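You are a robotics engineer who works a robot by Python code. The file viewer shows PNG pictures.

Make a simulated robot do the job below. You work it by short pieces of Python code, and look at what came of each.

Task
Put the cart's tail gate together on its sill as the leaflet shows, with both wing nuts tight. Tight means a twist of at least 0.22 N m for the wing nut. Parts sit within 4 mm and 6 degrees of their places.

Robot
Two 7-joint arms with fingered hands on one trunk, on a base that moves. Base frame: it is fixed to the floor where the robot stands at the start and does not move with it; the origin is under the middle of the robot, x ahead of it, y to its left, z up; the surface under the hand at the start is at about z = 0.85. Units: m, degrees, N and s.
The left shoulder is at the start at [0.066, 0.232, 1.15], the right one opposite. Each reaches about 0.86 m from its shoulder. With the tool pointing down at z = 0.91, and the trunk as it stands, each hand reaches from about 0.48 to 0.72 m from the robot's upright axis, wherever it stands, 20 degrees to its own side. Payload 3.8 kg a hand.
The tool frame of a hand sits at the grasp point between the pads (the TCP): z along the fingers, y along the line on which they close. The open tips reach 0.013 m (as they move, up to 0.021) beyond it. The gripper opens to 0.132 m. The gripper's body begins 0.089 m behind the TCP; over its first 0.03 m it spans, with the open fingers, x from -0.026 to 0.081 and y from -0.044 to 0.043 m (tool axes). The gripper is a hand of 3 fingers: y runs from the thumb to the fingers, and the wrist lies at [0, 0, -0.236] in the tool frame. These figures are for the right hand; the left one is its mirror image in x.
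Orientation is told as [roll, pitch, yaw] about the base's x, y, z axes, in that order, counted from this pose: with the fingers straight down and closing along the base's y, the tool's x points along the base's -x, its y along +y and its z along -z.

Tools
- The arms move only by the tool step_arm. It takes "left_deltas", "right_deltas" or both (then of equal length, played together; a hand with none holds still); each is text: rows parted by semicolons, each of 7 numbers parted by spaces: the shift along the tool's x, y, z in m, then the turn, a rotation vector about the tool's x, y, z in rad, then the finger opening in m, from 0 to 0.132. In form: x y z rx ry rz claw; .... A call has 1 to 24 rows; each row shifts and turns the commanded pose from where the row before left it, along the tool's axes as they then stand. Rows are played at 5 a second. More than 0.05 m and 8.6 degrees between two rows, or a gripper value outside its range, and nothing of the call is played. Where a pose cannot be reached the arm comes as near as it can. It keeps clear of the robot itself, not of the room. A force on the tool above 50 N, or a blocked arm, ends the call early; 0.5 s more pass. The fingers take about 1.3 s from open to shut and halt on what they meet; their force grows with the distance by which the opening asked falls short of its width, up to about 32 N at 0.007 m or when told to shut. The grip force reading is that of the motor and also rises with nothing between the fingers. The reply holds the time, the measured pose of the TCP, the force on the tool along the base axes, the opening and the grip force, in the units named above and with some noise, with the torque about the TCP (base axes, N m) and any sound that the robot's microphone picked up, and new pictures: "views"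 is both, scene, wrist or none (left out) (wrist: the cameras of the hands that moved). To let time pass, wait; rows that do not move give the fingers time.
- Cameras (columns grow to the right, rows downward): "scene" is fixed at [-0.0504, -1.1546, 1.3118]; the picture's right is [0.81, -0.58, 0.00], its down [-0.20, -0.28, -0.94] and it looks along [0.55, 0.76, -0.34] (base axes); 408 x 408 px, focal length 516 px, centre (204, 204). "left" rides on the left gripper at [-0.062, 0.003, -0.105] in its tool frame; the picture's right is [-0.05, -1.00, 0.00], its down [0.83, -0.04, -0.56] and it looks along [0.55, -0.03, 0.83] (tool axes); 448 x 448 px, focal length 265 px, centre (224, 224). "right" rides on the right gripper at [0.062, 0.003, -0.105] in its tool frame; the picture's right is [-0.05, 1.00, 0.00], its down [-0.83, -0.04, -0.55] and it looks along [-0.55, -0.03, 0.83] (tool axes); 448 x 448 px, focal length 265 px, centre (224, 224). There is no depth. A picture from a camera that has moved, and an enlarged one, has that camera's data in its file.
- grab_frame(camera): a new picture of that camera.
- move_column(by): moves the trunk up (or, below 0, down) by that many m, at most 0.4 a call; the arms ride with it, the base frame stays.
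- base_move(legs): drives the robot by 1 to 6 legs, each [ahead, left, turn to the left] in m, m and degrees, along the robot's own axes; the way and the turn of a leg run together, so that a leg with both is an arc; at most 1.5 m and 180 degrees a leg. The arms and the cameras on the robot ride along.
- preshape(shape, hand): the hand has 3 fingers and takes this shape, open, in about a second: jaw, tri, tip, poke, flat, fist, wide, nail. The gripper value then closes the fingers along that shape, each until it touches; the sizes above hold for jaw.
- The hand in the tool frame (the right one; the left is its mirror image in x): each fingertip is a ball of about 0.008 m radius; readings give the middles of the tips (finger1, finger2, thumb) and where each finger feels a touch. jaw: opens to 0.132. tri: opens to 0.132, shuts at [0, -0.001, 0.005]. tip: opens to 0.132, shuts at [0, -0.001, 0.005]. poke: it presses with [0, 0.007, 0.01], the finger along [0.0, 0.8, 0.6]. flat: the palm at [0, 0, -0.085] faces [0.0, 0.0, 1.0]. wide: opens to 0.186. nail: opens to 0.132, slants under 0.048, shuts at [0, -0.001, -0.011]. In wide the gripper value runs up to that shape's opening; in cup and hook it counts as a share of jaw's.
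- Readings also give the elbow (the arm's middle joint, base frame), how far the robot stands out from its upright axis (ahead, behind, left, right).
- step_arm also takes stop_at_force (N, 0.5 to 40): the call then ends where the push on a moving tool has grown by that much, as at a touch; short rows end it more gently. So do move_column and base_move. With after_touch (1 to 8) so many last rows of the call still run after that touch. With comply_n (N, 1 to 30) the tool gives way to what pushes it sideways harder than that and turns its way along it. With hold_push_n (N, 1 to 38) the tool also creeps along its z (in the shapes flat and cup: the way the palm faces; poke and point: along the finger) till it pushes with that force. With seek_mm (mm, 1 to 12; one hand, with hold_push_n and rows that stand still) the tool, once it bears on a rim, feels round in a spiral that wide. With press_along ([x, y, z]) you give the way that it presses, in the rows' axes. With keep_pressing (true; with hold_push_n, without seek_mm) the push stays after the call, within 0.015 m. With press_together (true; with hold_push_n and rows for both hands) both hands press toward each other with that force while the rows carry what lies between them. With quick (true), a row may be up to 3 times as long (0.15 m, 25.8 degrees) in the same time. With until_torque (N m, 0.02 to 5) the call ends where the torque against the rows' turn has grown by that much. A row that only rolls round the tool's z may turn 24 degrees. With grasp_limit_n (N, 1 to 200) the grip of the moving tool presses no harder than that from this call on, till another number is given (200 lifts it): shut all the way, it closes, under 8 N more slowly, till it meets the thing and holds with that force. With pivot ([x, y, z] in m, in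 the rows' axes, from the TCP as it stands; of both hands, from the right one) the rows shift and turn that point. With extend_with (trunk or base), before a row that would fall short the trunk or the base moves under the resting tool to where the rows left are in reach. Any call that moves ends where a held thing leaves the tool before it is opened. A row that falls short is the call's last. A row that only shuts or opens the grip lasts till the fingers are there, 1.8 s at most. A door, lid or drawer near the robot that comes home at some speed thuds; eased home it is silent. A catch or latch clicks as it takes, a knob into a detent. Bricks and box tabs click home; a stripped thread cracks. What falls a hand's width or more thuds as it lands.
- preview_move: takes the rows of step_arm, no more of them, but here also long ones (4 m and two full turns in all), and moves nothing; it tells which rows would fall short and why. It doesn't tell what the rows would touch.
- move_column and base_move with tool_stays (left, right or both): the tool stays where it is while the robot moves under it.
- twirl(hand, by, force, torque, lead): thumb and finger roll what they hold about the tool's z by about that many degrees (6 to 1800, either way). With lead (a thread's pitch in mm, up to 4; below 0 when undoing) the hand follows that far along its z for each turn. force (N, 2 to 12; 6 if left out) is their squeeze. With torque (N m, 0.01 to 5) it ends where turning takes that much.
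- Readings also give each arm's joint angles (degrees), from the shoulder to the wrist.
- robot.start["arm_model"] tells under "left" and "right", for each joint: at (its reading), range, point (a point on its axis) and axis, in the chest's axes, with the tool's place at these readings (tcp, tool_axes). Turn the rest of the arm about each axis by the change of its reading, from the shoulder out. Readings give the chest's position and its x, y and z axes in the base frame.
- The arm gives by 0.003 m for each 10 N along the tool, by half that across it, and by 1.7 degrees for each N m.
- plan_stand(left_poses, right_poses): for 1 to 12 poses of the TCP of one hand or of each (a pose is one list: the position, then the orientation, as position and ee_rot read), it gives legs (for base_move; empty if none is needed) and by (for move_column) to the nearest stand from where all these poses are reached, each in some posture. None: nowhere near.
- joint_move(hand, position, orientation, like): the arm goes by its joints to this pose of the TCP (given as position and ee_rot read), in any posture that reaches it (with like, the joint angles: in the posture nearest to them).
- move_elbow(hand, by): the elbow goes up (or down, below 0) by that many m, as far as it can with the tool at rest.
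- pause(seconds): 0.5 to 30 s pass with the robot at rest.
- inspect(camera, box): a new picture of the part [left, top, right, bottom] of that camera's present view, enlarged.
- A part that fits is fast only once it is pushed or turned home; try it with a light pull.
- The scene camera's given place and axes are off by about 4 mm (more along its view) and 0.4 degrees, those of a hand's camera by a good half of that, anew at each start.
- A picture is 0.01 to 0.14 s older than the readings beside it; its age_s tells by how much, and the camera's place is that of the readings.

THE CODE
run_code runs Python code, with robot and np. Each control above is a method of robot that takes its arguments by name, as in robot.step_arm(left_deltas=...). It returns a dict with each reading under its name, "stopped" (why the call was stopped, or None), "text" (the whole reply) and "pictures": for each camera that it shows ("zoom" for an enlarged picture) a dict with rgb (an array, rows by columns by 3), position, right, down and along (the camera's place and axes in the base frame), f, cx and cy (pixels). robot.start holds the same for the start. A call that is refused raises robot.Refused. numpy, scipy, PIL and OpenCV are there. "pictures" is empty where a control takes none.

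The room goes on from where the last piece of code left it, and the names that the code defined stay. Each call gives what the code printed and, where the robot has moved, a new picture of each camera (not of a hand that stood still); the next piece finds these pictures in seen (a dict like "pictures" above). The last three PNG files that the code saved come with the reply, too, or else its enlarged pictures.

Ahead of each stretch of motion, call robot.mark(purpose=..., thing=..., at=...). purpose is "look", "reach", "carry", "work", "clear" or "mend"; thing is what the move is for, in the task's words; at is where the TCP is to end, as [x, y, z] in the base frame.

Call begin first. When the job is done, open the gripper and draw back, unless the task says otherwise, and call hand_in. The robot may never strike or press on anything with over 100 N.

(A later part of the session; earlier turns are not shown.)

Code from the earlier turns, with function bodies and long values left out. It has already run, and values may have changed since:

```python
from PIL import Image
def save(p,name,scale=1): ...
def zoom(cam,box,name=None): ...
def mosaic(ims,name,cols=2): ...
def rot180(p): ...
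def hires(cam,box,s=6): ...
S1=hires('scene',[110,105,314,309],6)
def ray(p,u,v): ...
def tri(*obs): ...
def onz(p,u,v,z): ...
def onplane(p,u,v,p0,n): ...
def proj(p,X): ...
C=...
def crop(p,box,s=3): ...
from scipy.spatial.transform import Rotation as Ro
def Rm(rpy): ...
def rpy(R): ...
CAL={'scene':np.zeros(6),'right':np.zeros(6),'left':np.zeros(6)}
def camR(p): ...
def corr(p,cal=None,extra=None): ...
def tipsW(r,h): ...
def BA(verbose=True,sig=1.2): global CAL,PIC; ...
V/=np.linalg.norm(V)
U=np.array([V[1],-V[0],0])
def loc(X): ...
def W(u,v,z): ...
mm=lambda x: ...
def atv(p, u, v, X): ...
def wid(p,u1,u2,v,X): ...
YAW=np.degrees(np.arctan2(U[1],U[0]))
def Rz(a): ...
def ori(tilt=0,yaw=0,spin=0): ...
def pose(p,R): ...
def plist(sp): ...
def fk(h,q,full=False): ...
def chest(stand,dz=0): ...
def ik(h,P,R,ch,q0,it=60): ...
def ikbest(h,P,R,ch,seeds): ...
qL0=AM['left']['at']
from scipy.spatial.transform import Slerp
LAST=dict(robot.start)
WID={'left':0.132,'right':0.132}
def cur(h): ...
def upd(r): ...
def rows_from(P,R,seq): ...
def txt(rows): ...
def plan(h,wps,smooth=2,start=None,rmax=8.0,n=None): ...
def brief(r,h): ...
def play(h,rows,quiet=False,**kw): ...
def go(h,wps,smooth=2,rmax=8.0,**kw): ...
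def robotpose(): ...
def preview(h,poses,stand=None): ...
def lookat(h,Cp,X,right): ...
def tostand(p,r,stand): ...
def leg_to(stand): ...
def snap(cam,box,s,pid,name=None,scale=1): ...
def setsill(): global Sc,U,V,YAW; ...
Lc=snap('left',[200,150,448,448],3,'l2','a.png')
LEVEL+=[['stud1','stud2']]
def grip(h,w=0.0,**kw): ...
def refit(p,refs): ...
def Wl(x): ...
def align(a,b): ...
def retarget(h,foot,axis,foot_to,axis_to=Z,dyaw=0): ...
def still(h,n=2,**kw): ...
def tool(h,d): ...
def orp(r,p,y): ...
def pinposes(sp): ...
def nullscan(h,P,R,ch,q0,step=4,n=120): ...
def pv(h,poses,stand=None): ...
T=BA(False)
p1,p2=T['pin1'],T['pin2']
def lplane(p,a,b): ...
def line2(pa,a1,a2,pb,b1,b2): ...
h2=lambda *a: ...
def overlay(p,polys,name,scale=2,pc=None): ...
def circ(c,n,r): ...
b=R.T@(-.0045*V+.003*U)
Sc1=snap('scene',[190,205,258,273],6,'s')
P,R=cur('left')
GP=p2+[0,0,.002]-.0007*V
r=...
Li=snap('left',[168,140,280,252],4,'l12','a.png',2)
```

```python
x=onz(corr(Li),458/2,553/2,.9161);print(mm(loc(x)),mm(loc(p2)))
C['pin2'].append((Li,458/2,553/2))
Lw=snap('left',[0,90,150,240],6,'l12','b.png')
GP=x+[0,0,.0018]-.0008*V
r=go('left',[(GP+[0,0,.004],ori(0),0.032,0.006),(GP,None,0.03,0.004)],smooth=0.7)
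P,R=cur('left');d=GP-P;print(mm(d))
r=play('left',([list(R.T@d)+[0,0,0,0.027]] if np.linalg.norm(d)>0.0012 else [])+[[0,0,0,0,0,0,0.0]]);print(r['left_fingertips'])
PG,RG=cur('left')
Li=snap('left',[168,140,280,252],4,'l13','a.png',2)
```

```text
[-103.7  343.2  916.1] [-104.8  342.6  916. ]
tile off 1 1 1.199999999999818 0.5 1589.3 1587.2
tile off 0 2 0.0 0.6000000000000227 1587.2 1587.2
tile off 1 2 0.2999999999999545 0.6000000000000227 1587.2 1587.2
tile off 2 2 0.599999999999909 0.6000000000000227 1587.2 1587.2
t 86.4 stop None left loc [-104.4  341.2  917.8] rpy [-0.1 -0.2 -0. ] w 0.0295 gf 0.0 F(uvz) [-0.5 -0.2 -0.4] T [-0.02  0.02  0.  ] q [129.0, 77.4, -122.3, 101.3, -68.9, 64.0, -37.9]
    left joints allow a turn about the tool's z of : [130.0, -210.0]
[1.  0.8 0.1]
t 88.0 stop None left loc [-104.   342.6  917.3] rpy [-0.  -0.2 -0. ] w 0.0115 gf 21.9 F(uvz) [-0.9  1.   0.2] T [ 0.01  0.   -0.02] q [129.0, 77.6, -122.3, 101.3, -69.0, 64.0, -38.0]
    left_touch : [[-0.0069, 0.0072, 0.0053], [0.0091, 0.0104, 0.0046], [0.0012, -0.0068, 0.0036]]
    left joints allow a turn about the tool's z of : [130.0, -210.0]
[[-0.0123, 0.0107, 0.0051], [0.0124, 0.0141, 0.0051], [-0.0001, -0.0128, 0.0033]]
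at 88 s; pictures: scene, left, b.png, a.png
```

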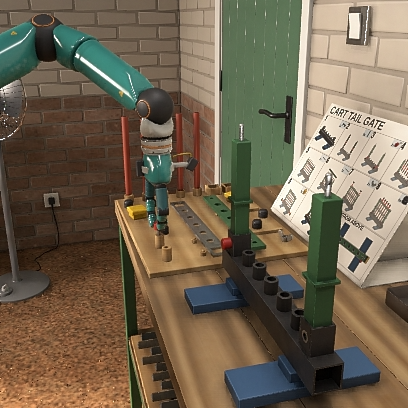

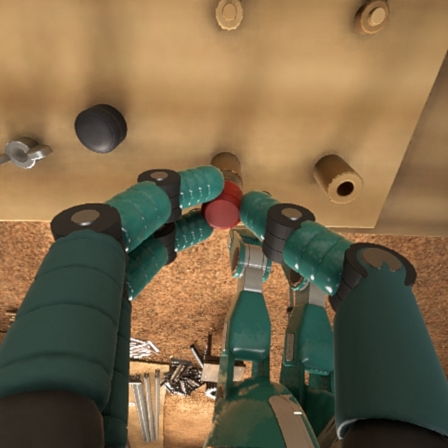

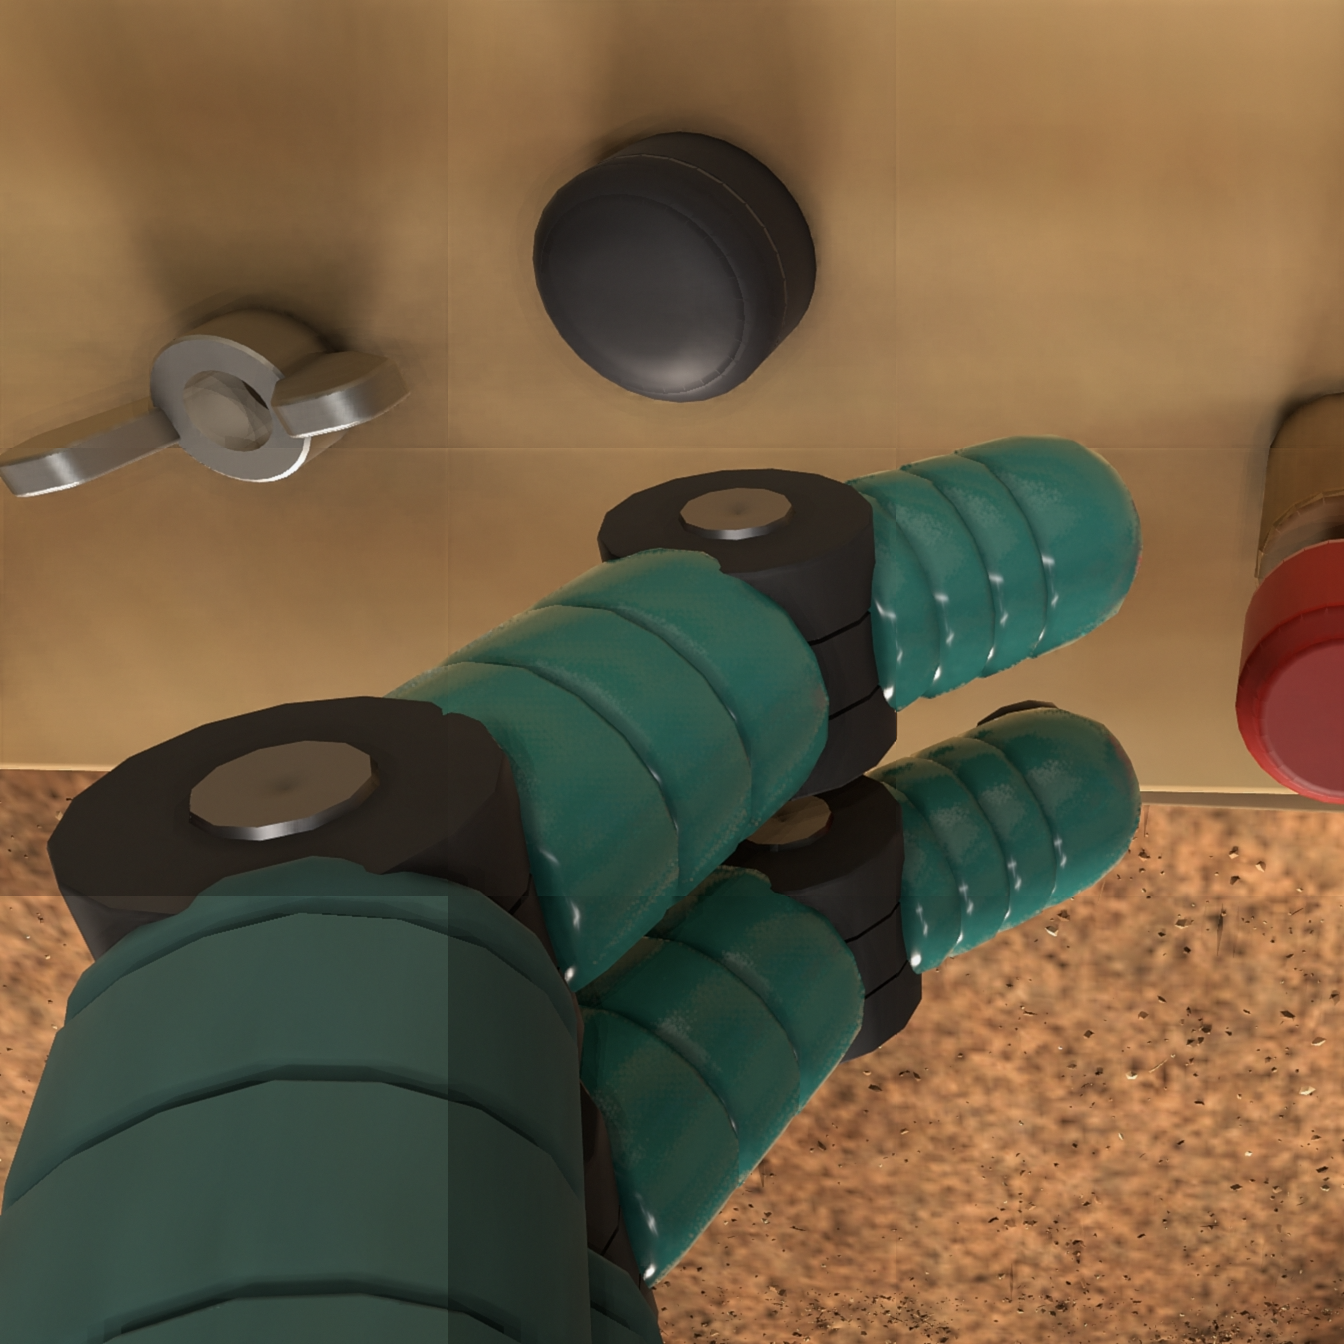

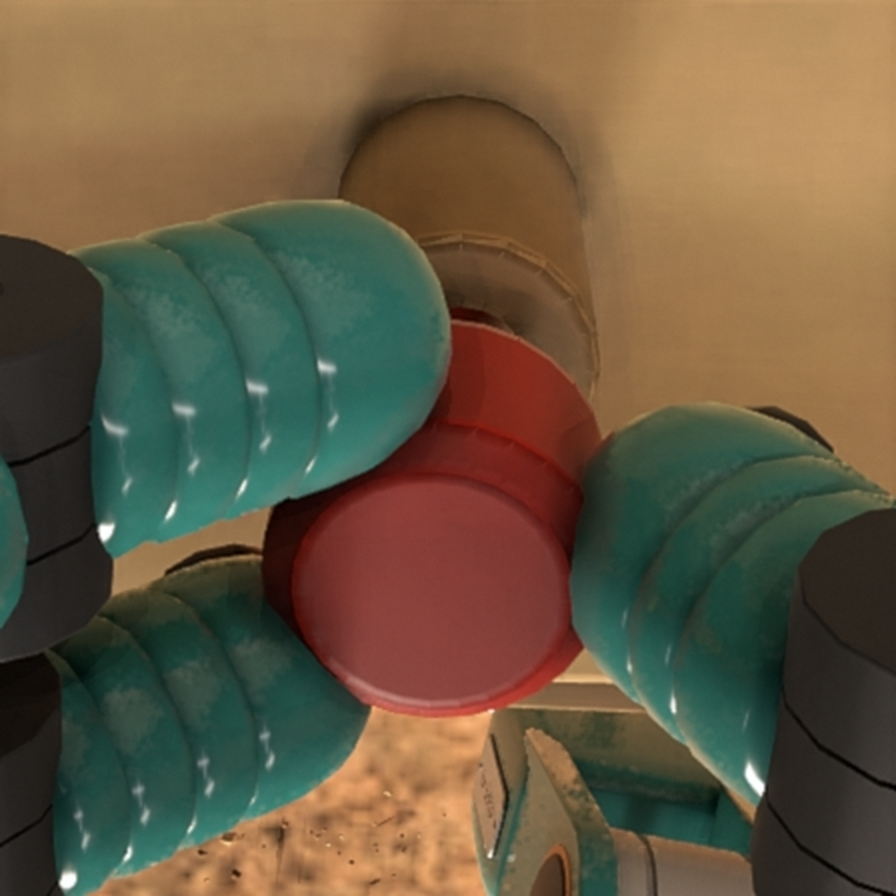

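```python
robot.mark(purpose='carry',thing='second pin',at=[float(x) for x in W(-.032,-.1458,.9456)])
rows,seq=plan('left',[(PG+[0,0,.03],RG,None,0.012),(PG+[0,0,.055],RG,None,0.02),(W(-.115,.12,.985),ori(50),None,0.04),(W(-.10,-.1,.955),ori(85,2),None,0.04),(W(-.095,-.1458,.9456),ori(90,2),None,0.025),(W(-.083,-.1458,.9456),ori(90,2),None,0.012)])
t=robot.preview_move(left_deltas=txt(rows[:24]))['text'];print(len(rows),t)
if 'every row' in t:
    r=play('left',rows)
    Sc1=snap('scene',[256,305,324,373],6,'s','a.png',2)
    Lf=snap('left',[168,110,280,222],4,'l11','c.png',2)
```

```text
21 every row is in reach
left fingertips at the last pose, as now bent (base frame): [[0.311, -0.758, 0.958], [0.312, -0.755, 0.934], [0.301, -0.78, 0.945]]
t 92.7 stop None left loc [ -84.  -146.5  947.1] rpy [-26.4 -89.6  28.5] w 0.0107 gf 22.3 F(uvz) [ 0.3 -0.3  0.2] T [-0.04  0.02 -0.02] q [115.8, -18.2, -126.5, 38.5, -139.1, 85.2, 34.3]
    left_touch : [[-0.0072, 0.0064, 0.0037], [0.0095, 0.01, 0.0053], [0.0012, -0.006, 0.0024]]
    left joints allow a turn about the tool's z of : [210.0, -140.0]
at 93 s; pictures: scene, left, a.png, c.png
```

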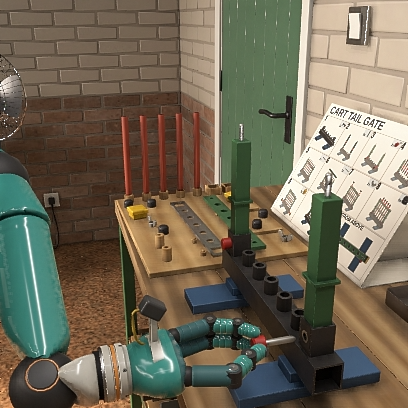

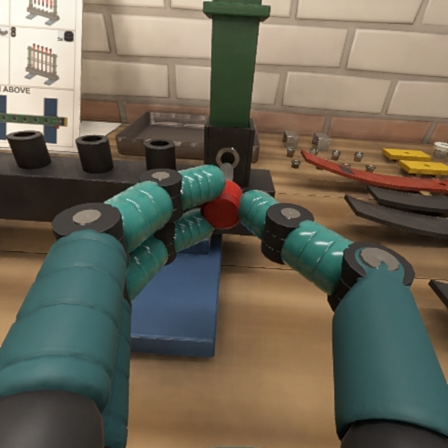

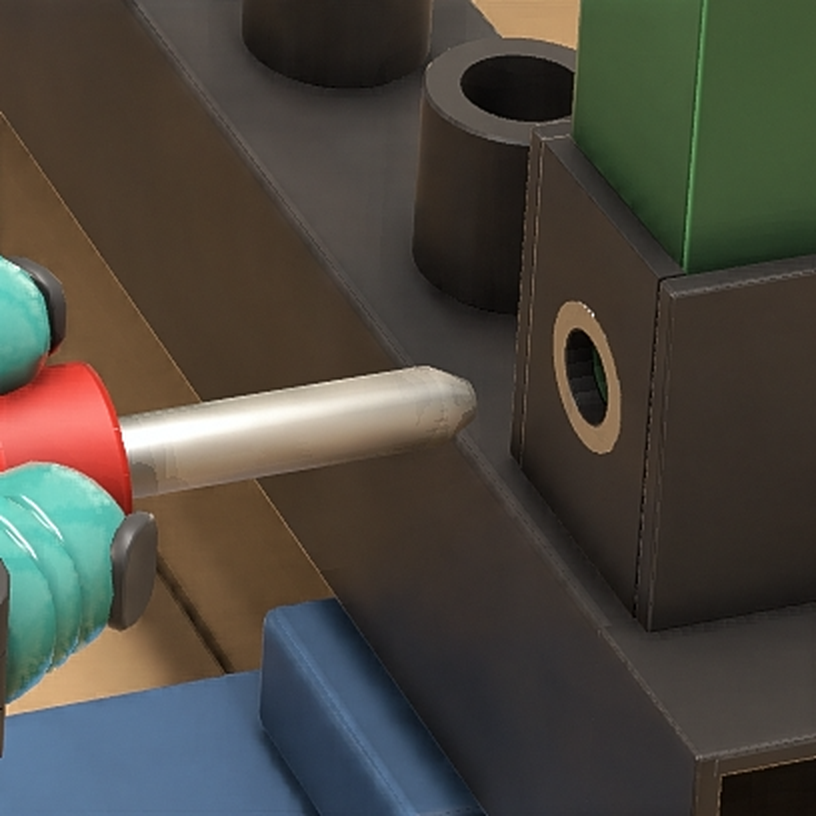

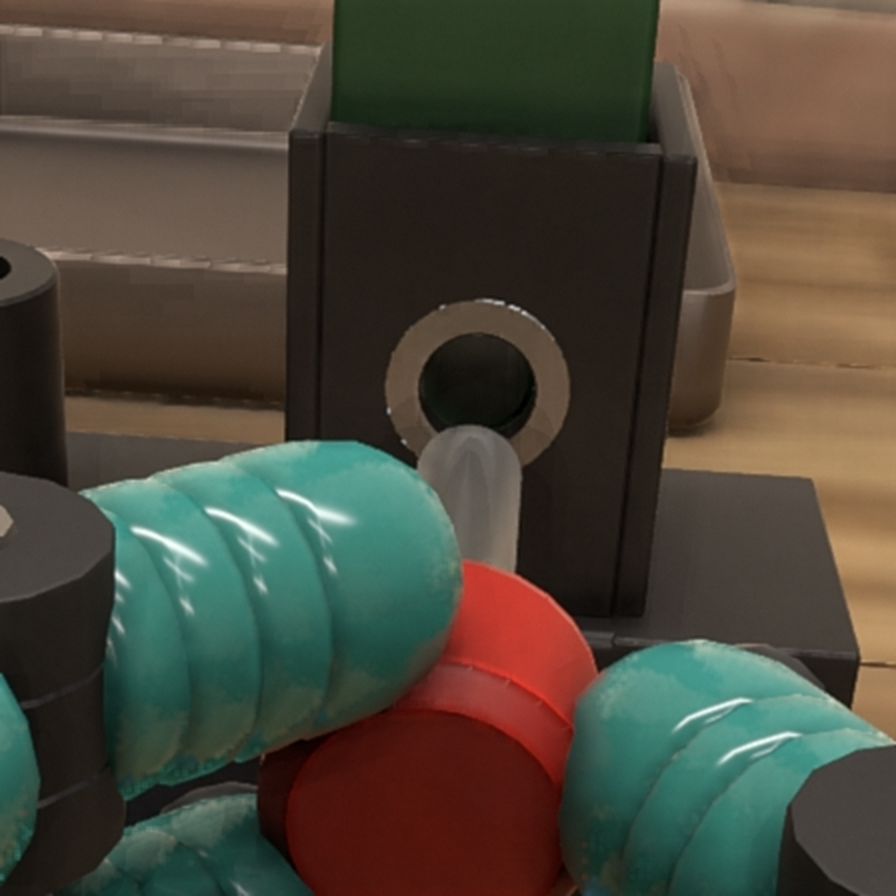

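```python
HR=T['pinholeR'].copy()
lf=refit(Lf,[(HR,*h2(477,387))]);sc=refit(Sc1,[(HR,*h2(587,377))]);print(lf['shift'],sc['shift'])
x1,x2=line2(sc,h2(127,457.5),h2(430,404),lf,h2(426,818),h2(470,475))
print(mm(loc(x1)),mm(loc(x2)),np.degrees(Rz(-YAW)@(x2-x1)/np.linalg.norm(x2-x1)),mm(loc(HR)))
P1,R1_=retarget('left',x2,x2-x1,HR-.0075*U,U,0)
rows,seq=plan('left',[(P1,R1_,None,0.005),(P1+.05*U,None,None,0.01)],smooth=1)
t=robot.preview_move(left_deltas=txt(rows))['text'];print(t)
if 'every row' in t:
    r=go('left',[(P1,R1_,None,0.005)],smooth=1);print(mm(loc(P1)))
    Sc1=snap('scene',[256,305,324,373],6,'s','a.png',2)
    Lf=snap('left',[168,110,280,222],4,'l11','c.png',2)
```

```text
[-7.0324 -8.4978] [0.3208 0.0834]
[ -66.1 -144.9  944.7] [ -33.7 -145.9  945.6] [57.2515 -1.6799  1.5005] [ -16.4 -146.   945.7]
left hand would fall short: row 6, 8 (row 6: joint 2, 5 at its end (1 is at the shoulder); short by 0.007 m and 0.0 degrees; the last pose is in reach with the trunk moved by -0.05 m; with extend_with the robot looks for a place from which the rows are in reach)
left fingertips at the last pose, as now bent (base frame): [[0.365, -0.781, 0.959], [0.367, -0.777, 0.935], [0.358, -0.802, 0.947]]
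at 93 s; pictures: scene
```

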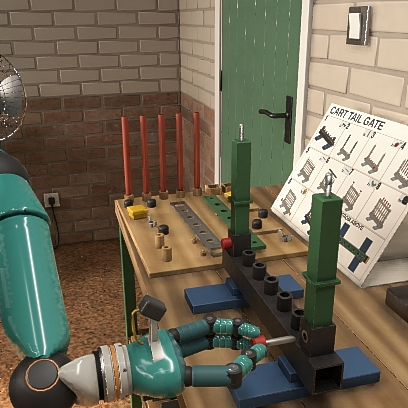

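```python
print(mm(loc(cur('right')[0])),mm([loc(x) for x in tipsW(LAST,'right')]))
P,R=cur('left');print('left wrist',mm(loc(P+R@[0,0,-.236])),'elbow',mm(loc(LAST['left_elbow'])))
P,R=cur('right');print('right wrist',mm(loc(P+R@[0,0,-.236])),'cam',mm(loc(P+R@[.062,0,-.105])))
ch=chest((-.662,.10,-14.3))
for P in (P1,P1+.05*U):
    q,e,m,el=ik('left',P,R1_,ch,LAST['left_joint angles']);print(np.round(q),e,m)
```

```text
[-426.9  -77.1  961.4] [[-454.6  -73.5 1030.6]
 [-434.4  -85.5 1036. ]
 [-404.9  -66.8  890.4]]
left wrist [-319.8 -155.2  948.6] elbow [-377.6   98.1 1096.2]
right wrist [-535.8 -280.6  912. ] cam [-527.8 -136.7  927.7]
[ 124.   -6. -126.   64. -136.   92.   45.] 6.746359824931753e-16 16.80567540027637
[ 120.   -5. -126.   54. -140.   85.   40.] 4.903074825649987e-16 18.20852327336362
at 93 s; pictures: none, as the robot has not moved
```

```python
P,R=cur('left');pin_t=(R.T@(x1-P),R.T@(x2-P))
b,hd=robotpose();d=Rz(-hd)@(-.06*V)
r=upd(robot.base_move(legs=[[float(d[0]),float(d[1]),0]],tool_stays='left'));brief(r,'left');print(loc(robotpose()[0]))
P,R=cur('left');x1,x2=P+R@pin_t[0],P+R@pin_t[1]
P1,R1_=retarget('left',x2,x2-x1,HR-.0075*U,U,0)
rows,seq=plan('left',[(P1,R1_,None,0.005),(P1+.05*U,None,None,0.01)],smooth=1)
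t=robot.preview_move(left_deltas=txt(rows))['text'];print(t)
if 'every row' in t:
    r=go('left',[(P1,R1_,None,0.005)],smooth=1);print(mm(loc(P1)))
    Sc1=snap('scene',[256,305,324,373],6,'s','a.png',2)
    Lf=snap('left',[168,110,280,222],4,'l11','c.png',2)
```

```text
t 94.8 stop None left loc [ -83.6 -148.4  946.9] rpy [ 54.3 -89.5 -52.2] w 0.0107 gf 22.6 F(uvz) [-0.2  0.7 -0.3] T [-0.01 -0.01  0.03] q [122.3, -6.7, -126.0, 64.9, -139.2, 93.8, 45.6]
    left_touch : [[-0.0067, 0.007, 0.004], [0.0087, 0.0093, 0.0052], [0.0008, -0.0067, 0.0032]]
[-0.6654  0.0996  0.    ]
every row is in reach
left fingertips at the last pose, as now bent (base frame): [[0.363, -0.78, 0.961], [0.365, -0.776, 0.937], [0.355, -0.802, 0.949]]
t 95.9 stop None left loc [ -75.2 -148.3  950.2] rpy [ 12.7 -88.2  -8.9] w 0.0108 gf 22.0 F(uvz) [ 0.2 -0.5 -0.4] T [0.04 0.03 0.02] q [122.0, -6.6, -125.1, 62.1, -137.8, 92.3, 43.2]
    left_touch : [[-0.0074, 0.0064, 0.0033], [0.0091, 0.0109, 0.0048], [0.0013, -0.0067, 0.0025]]
    left joints allow a turn about the tool's z of : [220.0, -140.0]
[ -74.1 -148.2  948.5]
at 96 s; pictures: scene, right, left, a.png, c.png
```

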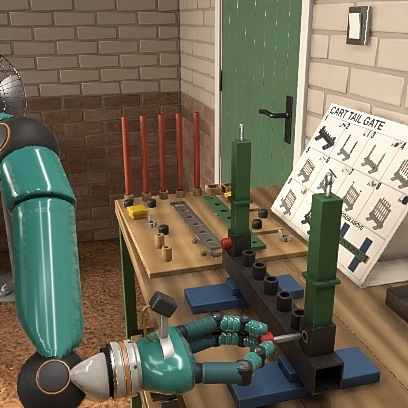

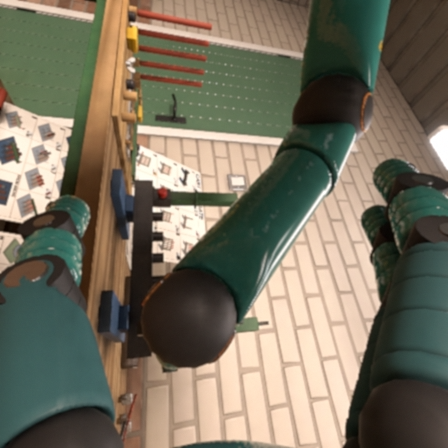

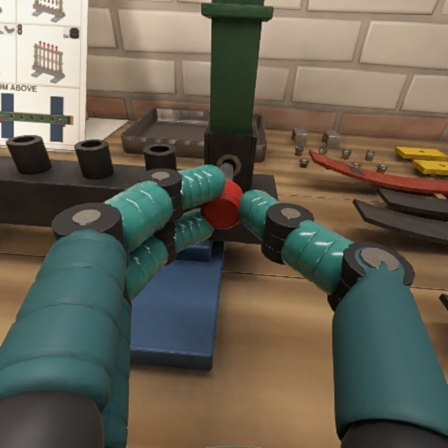

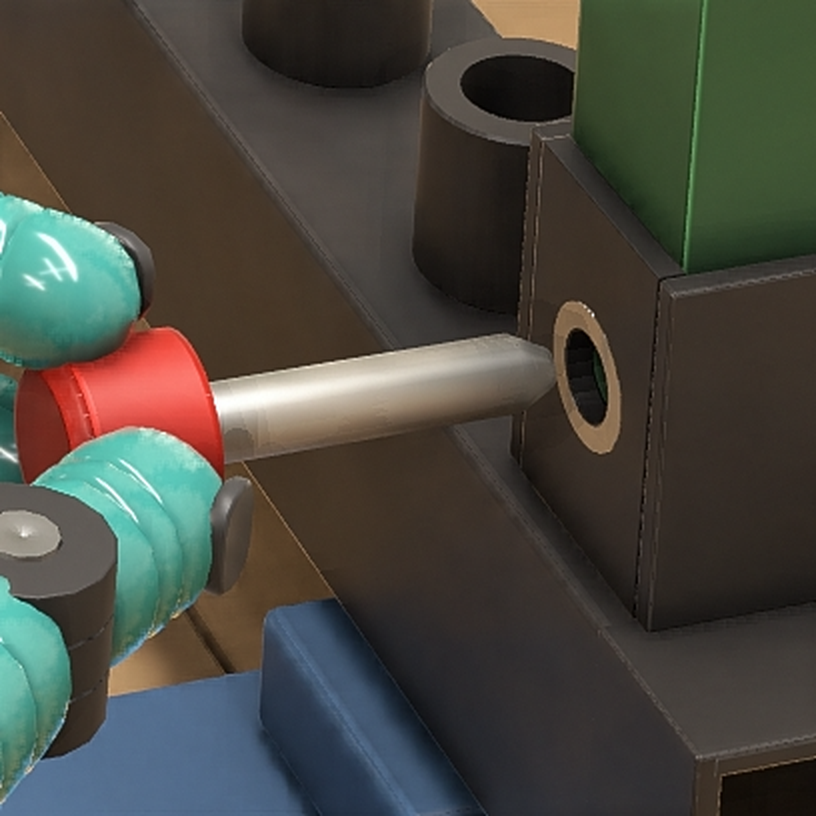

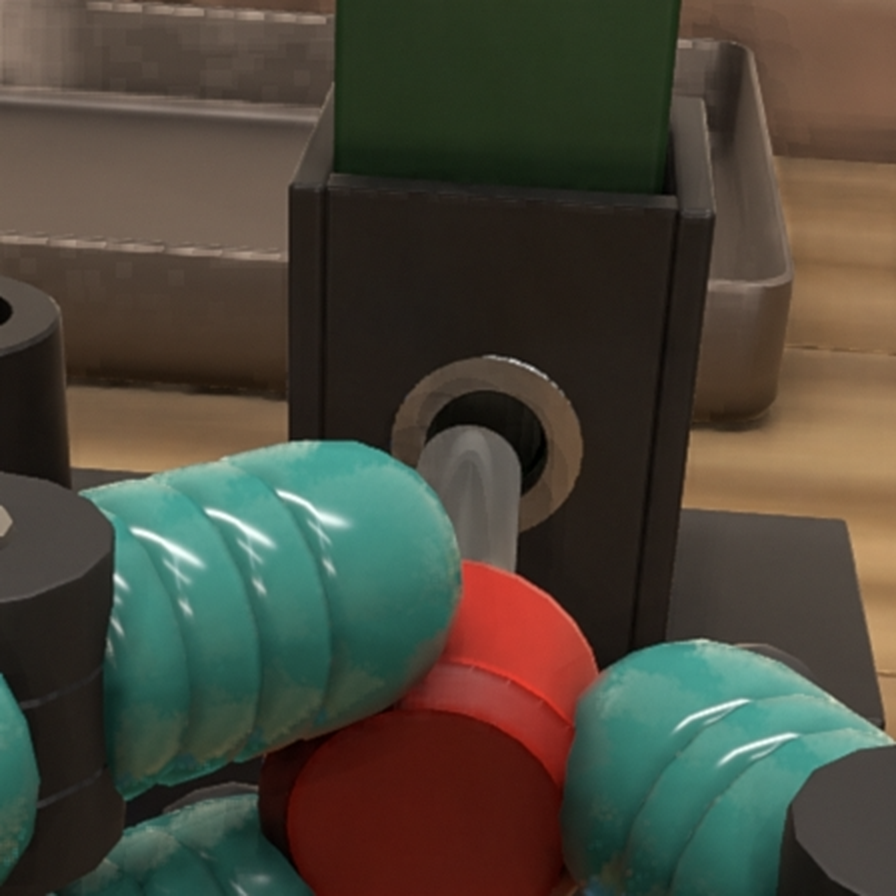

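```python
lf=refit(Lf,[(HR,*h2(487,447))]);sc=refit(Sc1,[(HR,*h2(587,377))]);print(lf['shift'])
x1,x2=line2(sc,h2(218.5,422),h2(510,372.5),lf,h2(426,818),h2(469.5,475))
print(mm(loc(x1)),mm(loc(x2)),np.degrees(Rz(-YAW)@(x2-x1)/np.linalg.norm(x2-x1)))
d=HR-x2;d-=U*(d@U);print(mm(Rz(-YAW)@d))
if np.linalg.norm(d)<0.003:
    P,R=cur('left');P2=P+d
    robot.mark(purpose='work',thing='second pin',at=[float(x) for x in P2+.044*U])
    r=go('left',[(P2,None,None,0.001),(P2+.010*U,None,None,0.003),(P2+.030*U,None,None,0.004),(P2+.044*U,None,None,0.003)],smooth=0.5,stop_at_force=11)
    if loc(cur('left')[0])[0]>-0.046:
        r=still('left',8,hold_push_n=15,press_along=tool('left',U))
    Sc1=snap('scene',[256,305,324,373],6,'s','a.png',2)
```

```text
[ -2.4733 -10.6179]
[ -56.6 -145.3  947.4] [ -24.6 -145.1  947.1] [57.2916  0.4808 -0.4974]
[ 0.  -0.9 -1.4]
t 99.6 stop None left loc [ -34.3 -148.   948.8] rpy [ 15.9 -88.5 -12.1] w 0.0107 gf 32.1 F(uvz) [-6.6  1.   2.8] T [ 0.   -0.06  0.02] q [118.6, -6.5, -127.3, 52.9, -139.6, 85.6, 39.8]
    left_touch : [[-0.0073, 0.0066, 0.0061], [0.0091, 0.0105, 0.0043], [0.0012, -0.0069, 0.0025]]
    left joints allow a turn about the tool's z of : [220.0, -140.0]
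t 101.3 stop None left loc [ -29.8 -148.6  947.9] rpy [ 18.8 -88.5 -14.8] w 0.0108 gf 32.1 F(uvz) [-15.6   2.4   3.7] T [ 0.03 -0.1   0.1 ] q [118.0, -6.7, -127.5, 51.5, -139.7, 84.7, 39.2]
    left_mean force : [-10.56, 6.53, 3.06]
    left_touch : [[-0.0066, 0.0072, 0.007], [0.0089, 0.0107, 0.0037], [0.001, -0.007, 0.0031]]
    right_mean force : [-0.19, -0.08, 0.05]
    left joints allow a turn about the tool's z of : [210.0, -140.0]
    heard : snap
at 101 s; pictures: scene, left, a.png
```

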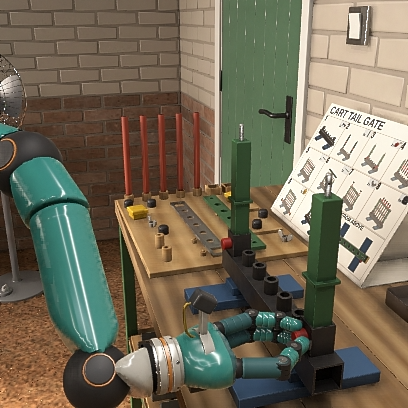

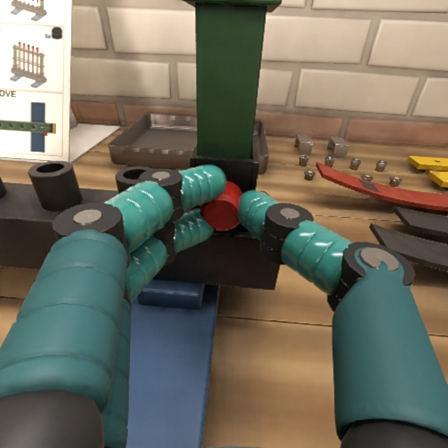

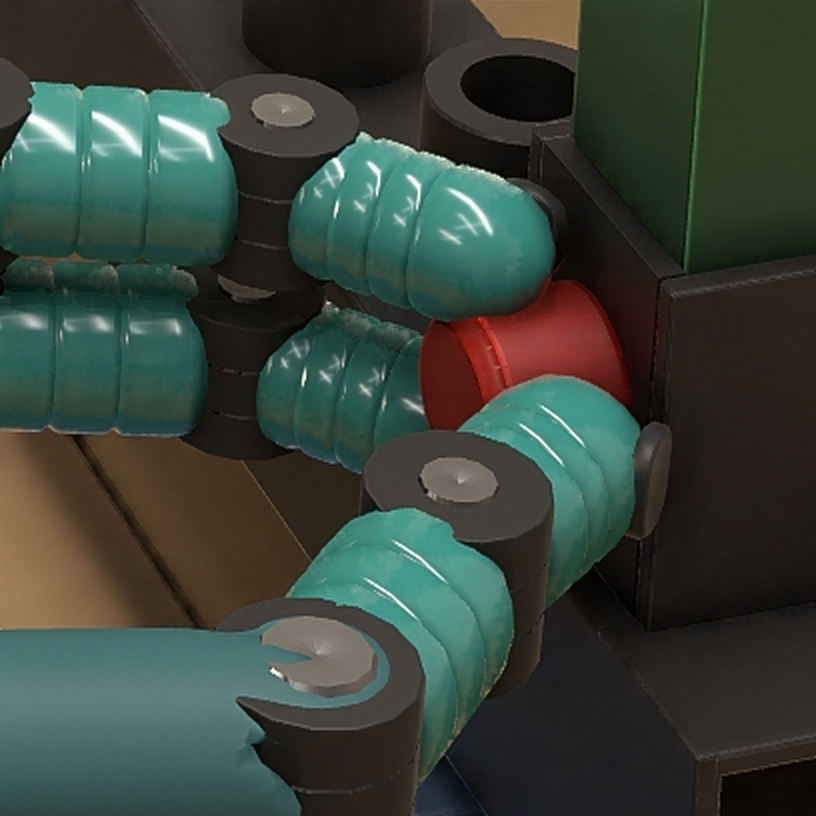

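```python
C['bar4']=[(S1,412.5,51.5),(Lc,236.5,650.5)];C['bar3']=[(S1,306.5,57.5),(Lc,233.5,873)];C['bar5'].append((Lc,240,429));LEVEL+=[['bar3','bar4','bar5']]
T=BA(False);print(CAL)
BARS=[T['bar5'],T['bar4'],T['bar3']];d=(T['bar3']-T['bar5'])/2;BARS+=[T['bar3']+d,T['bar3']+2*d];BARS=BARS[::-1]
print(mm([loc(b) for b in BARS]),[proj(corr(S1),b) for b in BARS[:2]])
print([mm(loc(T['s%d'%i])) for i in range(1,6)])
seqs={'bars':[(W(-.1,.3,1.18),ori(0,0,-30)),(BARS[1]+[0,0,.03],ori(0)),(BARS[1]-[0,0,.01],ori(0)),(BARS[1]+[0,0,.07],ori(0)),(W(-.05,.15,1.18),ori(0,0,-50)),(W(0,.048,1.18),ori(0,0,-60)),(W(0,.048,1.135),ori(0,0,-60)),(W(0,.3,1.18),ori(0,0,-30)),(BARS[4]+[0,0,.03],ori(0)),(BARS[4]-[0,0,.01],ori(0)),(BARS[4]+[0,0,.05],ori(0)),(W(.05,.15,1.18),ori(0,0,-50)),(W(0,-.096,1.18),ori(0,0,-60)),(W(0,-.096,1.135),ori(0,0,-60)),(W(0,-.096,1.18),ori(0,0,-60)),
 (W(0,.3,1.18),ori(0,0,-90)),(W(0,.431,.87),ori(0,0,-90)),(W(0,.431,1.18),ori(0,0,-90)),(W(0,0,1.18),ori(0,0,-90)),(W(0,0,1.06),ori(0,0,-90)),(W(0,-.146,1.18),ori(0,0,-45))]}
WS=WID['left']
def pv2(h,poses,stand):
    # start from a vertical pose at the side so that the posture matches
    return pv(h,poses,stand)
ch=None
for stand in [(-.50,.08,-8),(-.48,.06,-8),(-.50,.05,-12),(-.48,.08,-12)]:
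    ch=chest(stand,0.0);q=[110,90,-85,90,-70,80,-50];ms=[]
    for P,R in seqs['bars']:
        q,e,m,el=ik('left',P,R,ch,q,it=30);ms.append(round(min(m,q[3]-2)) if e<.001 else -round(e*1000))
    print(stand,ms)
```

```text
{'scene': array([ 0.0002,  0.0001, -0.0003,  0.0033,  0.003 ,  0.0049]), 'right': array([-0.0001, -0.0014,  0.0022,  0.0015, -0.0004, -0.0003]), 'left': array([-0.0014, -0.0012,  0.0029, -0.0056, -0.0038, -0.0024])}
[[-127.8  644.2 1085.2]
 [ -81.9  645.3 1085.2]
 [ -35.9  646.5 1085.3]
 [   9.9  647.6 1085.3]
 [  56.   648.7 1085.3]] [array([87.6346, 69.5565]), array([198.2048,  63.3648])]
[array([  0.2,  96.2, 947.6]), array([  0.3,  48.3, 947.5]), array([  0.1,   0. , 947.5]), array([  0.1, -48.2, 947.5]), array([  0. , -96.5, 947.5])]
(-0.5, 0.08, -8) [4, 6, 19, 13, -114, -319, -300, 2, -21, 3, -27, -239, -530, -518, -530, 3, 16, 10, -390, -362, -603]
(-0.48, 0.06, -8) [2, 9, 19, 14, -68, -268, -250, 7, -13, -64, -24, -685, -1080, -1087, -1069, 7, 21, 9, -340, -314, -558]
(-0.5, 0.05, -12) [-16, 11, 17, 14, -26, -222, -200, 10, -32, -9, -40, -138, -443, -428, -444, 11, 19, 7, -296, -262, -519]
(-0.48, 0.08, -12) [1, 14, 12, 11, -50, -249, -230, 10, 15, 20, 12, -150, -473, -460, -473, 11, 26, 7, -324, -295, -549]
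at 101 s; pictures: none, as the robot has not moved
```

```python
def track(h,poses,ch,q):
    c,CR=ch;out=[];p,r=fk(h,q);Pp,Rp=c+CR@p,CR@r
    for P,R in poses:
        n=int(max(np.linalg.norm(P-Pp)/.05,Ro.from_matrix(Rp.T@R).magnitude()/.2))+1;sl=Slerp([0,1],Ro.from_matrix([Rp,R]))
        for k in range(1,n+1): q,e,m,el=ik(h,Pp+(P-Pp)*k/n,sl(k/n).as_matrix(),ch,q,it=11 if k<n else 20)
        out.append((q,round(min(m,q[3]-2)) if e<.001 else -round(e*1000)));Pp,Rp=P,R
    return out
for stand in [(-.50,.08,-8),(-.48,.06,-8),(-.50,.05,-12),(-.48,.08,-12)]:
    o=track('left',seqs['bars'],chest(stand,0.0),np.array(qL0));print(stand,[x[1] for x in o])
for x in o: print(np.round(x[0]))
```

```text
(-0.5, 0.08, -8) [4, 7, 18, 3, -114, -319, -301, 3, -18, 2, -27, -238, -531, -518, -531, 4, 16, 10, -390, -362, -603]
(-0.48, 0.06, -8) [2, 11, 20, 12, -68, -268, -250, 7, -13, -64, -25, -680, -1062, -1069, -1054, -494, -674, -393, -867, -909, -1050]
(-0.5, 0.05, -12) [-15, 14, 17, 13, -27, -222, -200, 11, -32, -9, -40, -137, -444, -428, -444, 11, 19, 7, -296, -262, -519]
(-0.48, 0.08, -12) [1, 14, 12, 11, -50, -248, -229, 10, 16, 20, 12, -150, -473, -460, -473, 11, 27, 7, -324, -295, -549]
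[136.  97. -70. 116. -50. 114. -49.]
[ 75. 133. -57.  84. -61.  99. -98.]
[ 72. 135. -63.  89. -58.  90. -99.]
[  61.  136.  -46.   77.  -55.  101. -102.]
[-17. 146.  70.  91. -43.  96. -76.]
[-30. 146.  81.  74. -49.  98. -83.]
[-34. 146.  81.  80. -51.  93. -81.]
[ -9. 137.  53.  87. -49. 101. -76.]
[ -24.  131.   20.   35.  -46.   99. -113.]
[ -20.  127.   16.   46.  -48.   93. -109.]
[ -29.  135.   19.   27.  -41.  103. -117.]
[-31. 146.  75.  68. -51. 101. -88.]
[-32. 146.  84.  67. -48.  94. -75.]
[-35. 146.  84.  73. -51.  89. -73.]
[-32. 146.  84.  67. -48.  94. -75.]
[ -14.  136.   59.   87.  -51.  103. -135.]
[ -27.  120.   25.  107.  -71.   59. -145.]
[   9.  126.   31.   84.  -56.  108. -153.]
[ -31.  146.   83.   71.  -49.   97. -110.]
[ -41.  146.   82.   85.  -57.   84. -104.]
[-32. 146.  85.  65. -48.  92. -57.]
at 101 s; pictures: none, as the robot has not moved
```

```python
def fromstand(p,r,stand):
    b,hd=robotpose();Rr=Rz((YAW+stand[2])-hd);return W(stand[0],stand[1],0)+Rr@(p-b),Rr@r
pre=[(W(-.10,-.14,.95),ori(90,2)),(W(-.13,.15,1.03),ori(45)),(BARS[0]+[0,0,.05]-.1*V,ori(0)),(BARS[0]-[0,0,.01],ori(0)),(BARS[0]+[0,0,.05],ori(0)),(W(-.13,.45,1.16),ori(0,0,-20))]
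print(pv('left',pre))
pre2=[pre[1],pre[-1]]
A=[(W(.05,.15,1.18),ori(0,0,-50)),(W(0,.096,1.135),ori(0,0,-60)),(W(0,.096,1.18),ori(0,0,-60)),(BARS[1]+[0,0,.05],ori(0)),(BARS[1]-[0,0,.01],ori(0)),(BARS[1]+[0,0,.07],ori(0)),(W(-.05,.15,1.18),ori(0,0,-50)),(W(0,.048,1.135),ori(0,0,-60)),(W(0,.048,1.18),ori(0,0,-60)),(BARS[4]+[0,0,.05],ori(0)),(BARS[4]-[0,0,.01],ori(0)),(W(.05,.15,1.18),ori(0,0,-50)),(W(0,-.096,1.18),ori(0,0,-60)),(W(0,-.096,1.135),ori(0,0,-60))]
B=[(W(0,.431,.87),ori(0,0,-90)),(W(0,.431,1.18),ori(0,0,-90)),(W(0,0,1.18),ori(0,0,-90)),(W(0,0,1.06),ori(0,0,-90)),(W(0,-.146,1.18),ori(0,0,-45)),(W(0,.3,1.18),ori(0,0,-45)),(W(.16,.3,.87),ori(0,0,-90))]
for stand in [(-.50,.08,-8),(-.48,.06,-8),(-.50,.05,-12),(-.48,.10,-12)]:
    p0=[fromstand(*x,stand) for x in pre2]
    print(stand,pv('left',p0+A,stand),'|',pv('left',p0+B,stand))
```

```text
every row is in reach
(-0.5, 0.08, -8) left hand would fall short: row 9, 10, 11, 12, 13, 14, 15, 16 (row 9: joint 2 at its end (1 is at the shoulder); short by 0.063 m and 6.0 degrees; another posture of the  | left hand would fall short: row 7, 8 (row 7: the arm is stretched; short by 0.05 m and 12.0 degrees; another posture of the arm reaches the last pose; with extend_with th
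(-0.48, 0.06, -8) left hand would fall short: row 9, 10, 11, 12, 13, 14, 15, 16 (row 9: joint 2 at its end (1 is at the shoulder); short by 0.034 m and 3.0 degrees; another posture of the  | left hand would fall short: row 7 (row 7: the arm is stretched; short by 0.015 m and 3.0 degrees; another posture of the arm reaches the last pose; with extend_with the r
(-0.5, 0.05, -12) left hand would fall short: row 6, 10, 11, 12, 13, 14, 15, 16 (row 6: joint 1, 6 at its end (1 is at the shoulder); short by 0.207 m and 22.0 degrees; another posture of  | left hand would fall short: row 7 (row 7: the arm is stretched; short by 0.004 m and 1.0 degrees; another posture of the arm reaches the last pose; with extend_with the r
(-0.48, 0.1, -12) left hand would fall short: row 9, 10, 11, 12, 14, 15, 16 (row 9: joint 2 at its end (1 is at the shoulder); short by 0.039 m and 4.0 degrees; another posture of the arm  | left hand would fall short: row 7 (row 7: the arm is stretched; short by 0.032 m and 8.0 degrees; another posture of the arm reaches the last pose; with extend_with the r
at 101 s; pictures: scene
```

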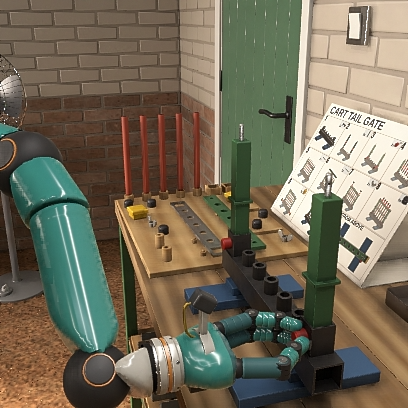

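```python
SV=[.0962,.0483,0,-.0482,-.0965]
def cyc(k):
    s=1 if k>=3 else -1
    return [(W(0,SV[k-1],1.135),ori(0,0,-60)),(W(0,SV[k-1],1.18),ori(0,0,-60)),(W(loc(BARS[k])[0]*.7,.4,1.17),ori(0,0,-20)),(BARS[k]+[0,0,.04],ori(0)),(BARS[k]-[0,0,.01],ori(0)),(BARS[k]+[0,0,.04],ori(0)),(W(loc(BARS[k])[0],.5,1.15),ori(0,0,-10)),(W(.05*s,.15,1.18),ori(0,0,-50)),(W(0,SV[k],1.18),ori(0,0,-60)),(W(0,SV[k],1.135),ori(0,0,-60))]
import itertools
for stand in [(u,v,hd) for u in (-.44,-.48,-.52) for v in (.04,.10,.16) for hd in (-10,0)]:
    p0=[fromstand(*x,stand) for x in pre2]
    print(stand,[ 'ok' if 'every' in (t:=pv('left',p0+cyc(k),stand)) else t[28:70] for k in (1,2,3,4)])
```

```text
(-0.44, 0.04, -10) ['row 5, 6, 7, 8, 9, 10 (row 5: joint 1, 6 a', 'row 5, 6, 7, 8, 9, 10, 11, 12 (row 5: join', 'row 6 (row 6: joint 1, 6 at its end (1 is ', 'ok']
(-0.44, 0.04, 0) ['ok', 'ok', 'ok', 'ok']
(-0.44, 0.1, -10) ['row 6, 7, 8, 9 (row 6: joint 1, 6 at its e', 'row 6 (row 6: joint 1, 6 at its end (1 is ', 'ok', 'ok']
(-0.44, 0.1, 0) ['ok', 'ok', 'ok', 'row 11 (row 11: the arm is stretched; shor']
(-0.44, 0.16, -10) ['ok', 'ok', 'ok', 'row 11 (row 11: the arm is stretched; shor']
(-0.44, 0.16, 0) ['ok', 'ok', 'row 11 (row 11: the arm is stretched; shor', 'row 4, 11, 12 (row 4: the arm is stretched']
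(-0.48, 0.04, -10) ['row 6, 7, 8, 9, 10, 11, 12 (row 6: joint 1', 'row 6, 11, 12 (row 6: joint 1, 6 at its en', 'ok', 'ok']
(-0.48, 0.04, 0) ['ok', 'ok', 'ok', 'row 6, 7, 8 (row 6: the arm is stretched; ']
(-0.48, 0.1, -10) ['row 6 (row 6: joint 1, 6 at its end (1 is ', 'ok', 'ok', 'ok']
(-0.48, 0.1, 0) ['ok', 'ok', 'ok', 'row 4, 11, 12 (row 4: the arm is stretched']
(-0.48, 0.16, -10) ['ok', 'ok', 'row 11 (row 11: the arm is stretched; shor', 'row 4, 11, 12 (row 4: the arm is stretched']
(-0.48, 0.16, 0) ['ok', 'row 11 (row 11: the arm is stretched; shor', 'row 4, 11, 12 (row 4: the arm is stretched', 'row 3, 4, 5, 11, 12 (row 3: the arm is str']
(-0.52, 0.04, -10) ['row 6, 10, 11, 12 (row 6: joint 1, 6 at it', 'ok', 'ok', 'row 6, 7, 8, 9 (row 6: the arm is stretche']
(-0.52, 0.04, 0) ['ok', 'ok', 'row 6, 8 (row 6: the arm is stretched; sho', 'row 6, 7, 8, 9, 11, 12 (row 6: the arm is ']
(-0.52, 0.1, -10) ['ok', 'ok', 'ok', 'row 11, 12 (row 11: the arm is stretched; ']
(-0.52, 0.1, 0) ['ok', 'ok', 'row 4, 11, 12 (row 4: the arm is stretched', 'row 3, 4, 5, 6, 8, 11, 12 (row 3: the arm ']
(-0.52, 0.16, -10) ['ok', 'ok', 'row 11, 12 (row 11: the arm is stretched; ', 'row 3, 4, 5, 11, 12 (row 3: the arm is str']
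(-0.52, 0.16, 0) ['row 11 (row 11: the arm is stretched; shor', 'row 4, 11, 12 (row 4: the arm is stretched', 'row 3, 4, 5, 11, 12 (row 3: the arm is str', 'row 3, 4, 5, 11, 12 (row 3: the arm is str']
at 101 s; pictures: scene
```

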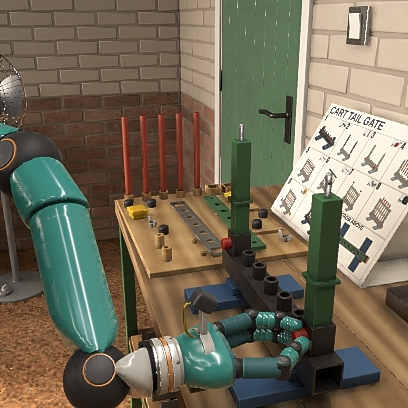

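```python
STC=(-.445,.035,-1)
p0=[fromstand(*x,STC) for x in pre2]
print([ 'ok' if 'every' in (t:=pv('left',p0+cyc(k),STC)) else t[28:70] for k in (1,2,3,4)],pv('left',p0+B,STC))
robot.mark(purpose='clear',thing='second pin',at=[float(x) for x in W(-.09,-.148,.95)])
r=grip('left',0.036,quiet=True)
P,R=cur('left');GB=BARS[0]+[0,0,-.010]-.001*V
robot.mark(purpose='reach',thing='first bar',at=[float(x) for x in GB])
rows,seq=plan('left',[(P-.05*U,R,None,0.025),(W(-.13,.15,1.04),ori(45),None,0.045),(GB+[0,0,.07]-.12*V,ori(0),0.034,0.045),(GB+[0,0,.065],ori(0),None,0.035),(GB+[0,0,.035],ori(0),None,0.015)])
print(len(rows));t=robot.preview_move(left_deltas=txt(rows_from(P,R,seq[1::2]+seq[-1:])))['text'];print(t)
if 'every row' in t:
    r=play('left',rows)
    Li=snap('left',[168,120,280,232],4,'l14','a.png',2);print(proj(corr(Li),BARS[0])*2)
```

```text
['ok', 'ok', 'ok', 'ok'] every row is in reach
26
every row is in reach
left fingertips at the last pose, as now bent (base frame): [[0.562, 0.008, 1.102], [0.539, 0.015, 1.102], [0.532, -0.038, 1.104]]
t 109.5 stop None left loc [-121.6  642.6 1107.4] rpy [-0.3  0.2  0.1] w 0.0345 gf 0.0 F(uvz) [-0.3 -0.   0. ] T [ 0.   -0.04 -0.02] q [136.6, 105.0, -107.5, 58.3, -79.2, 106.5, -96.3]
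    left joints allow a turn about the tool's z of : [70.0, -260.0]
[448.8865 648.716 ]
at 110 s; pictures: scene, left, a.png
```

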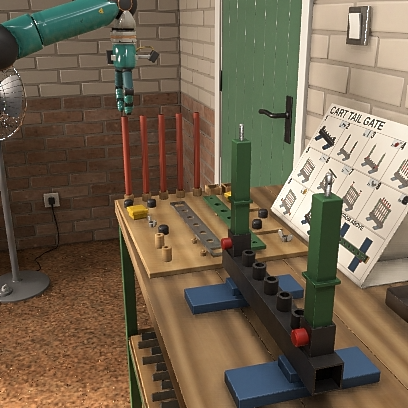

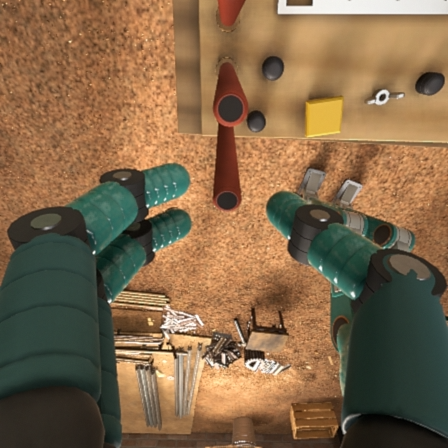

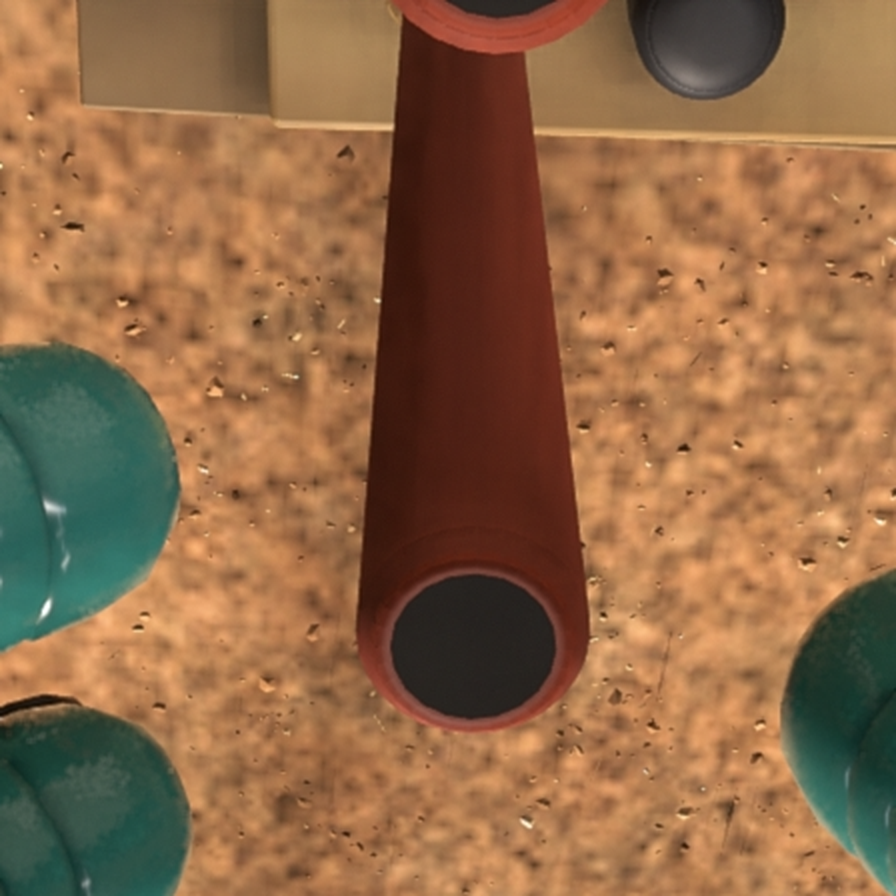

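```python
Lk=snap('left',[186,0,410,150],3,'l14','b.png')
x=onz(corr(Li),474/2,646/2,1.0852);print(mm(loc(x)))
GB=x+[0,0,-.010]-.001*V
r=go('left',[(GB+[0,0,.012],ori(0),0.032,0.012),(GB+[0,0,.005],None,0.03,0.006)],smooth=1)
P,R=cur('left');d=GB-P;print(mm(Rz(-YAW)@d))
r=play('left',[list(R.T@d)+[0,0,0,0.026],[0,0,0,0,0,0,0.0]],grasp_limit_n=20);print(r['left_fingertips'])
PG,RG=cur('left')
Li=snap('left',[168,140,280,252],4,'l13','a.png',2)
```

```text
[-127.5  642.5 1085.2]
t 110.7 stop None left loc [-128.1  642.  1079.2] rpy [0.2 0.  0.1] w 0.0313 gf 0.0 F(uvz) [ 0.4  0.4 -0.2] T [0.01 0.01 0.04] q [134.0, 109.2, -104.7, 65.3, -79.7, 104.3, -93.5]
    left joints allow a turn about the tool's z of : [70.0, -260.0]
[ 0.6 -0.5 -4. ]
t 112.4 stop None left loc [-127.1  643.4 1075.6] rpy [0.2 0.1 0.1] w 0.0071 gf 19.2 F(uvz) [-0.   0.1  0. ] T [ 0.04 -0.03  0.02] q [133.5, 109.4, -105.0, 65.7, -79.4, 103.6, -93.4]
    left_touch : [[-0.0067, 0.0057, 0.0049], [0.0074, 0.0072, 0.0035], [0.001, -0.0053, 0.0031]]
    left joints allow a turn about the tool's z of : [70.0, -260.0]
[[-0.011, 0.008, 0.0043], [0.0117, 0.0109, 0.0037], [0.0001, -0.0104, 0.0031]]
at 112 s; pictures: scene, left, b.png, a.png
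```

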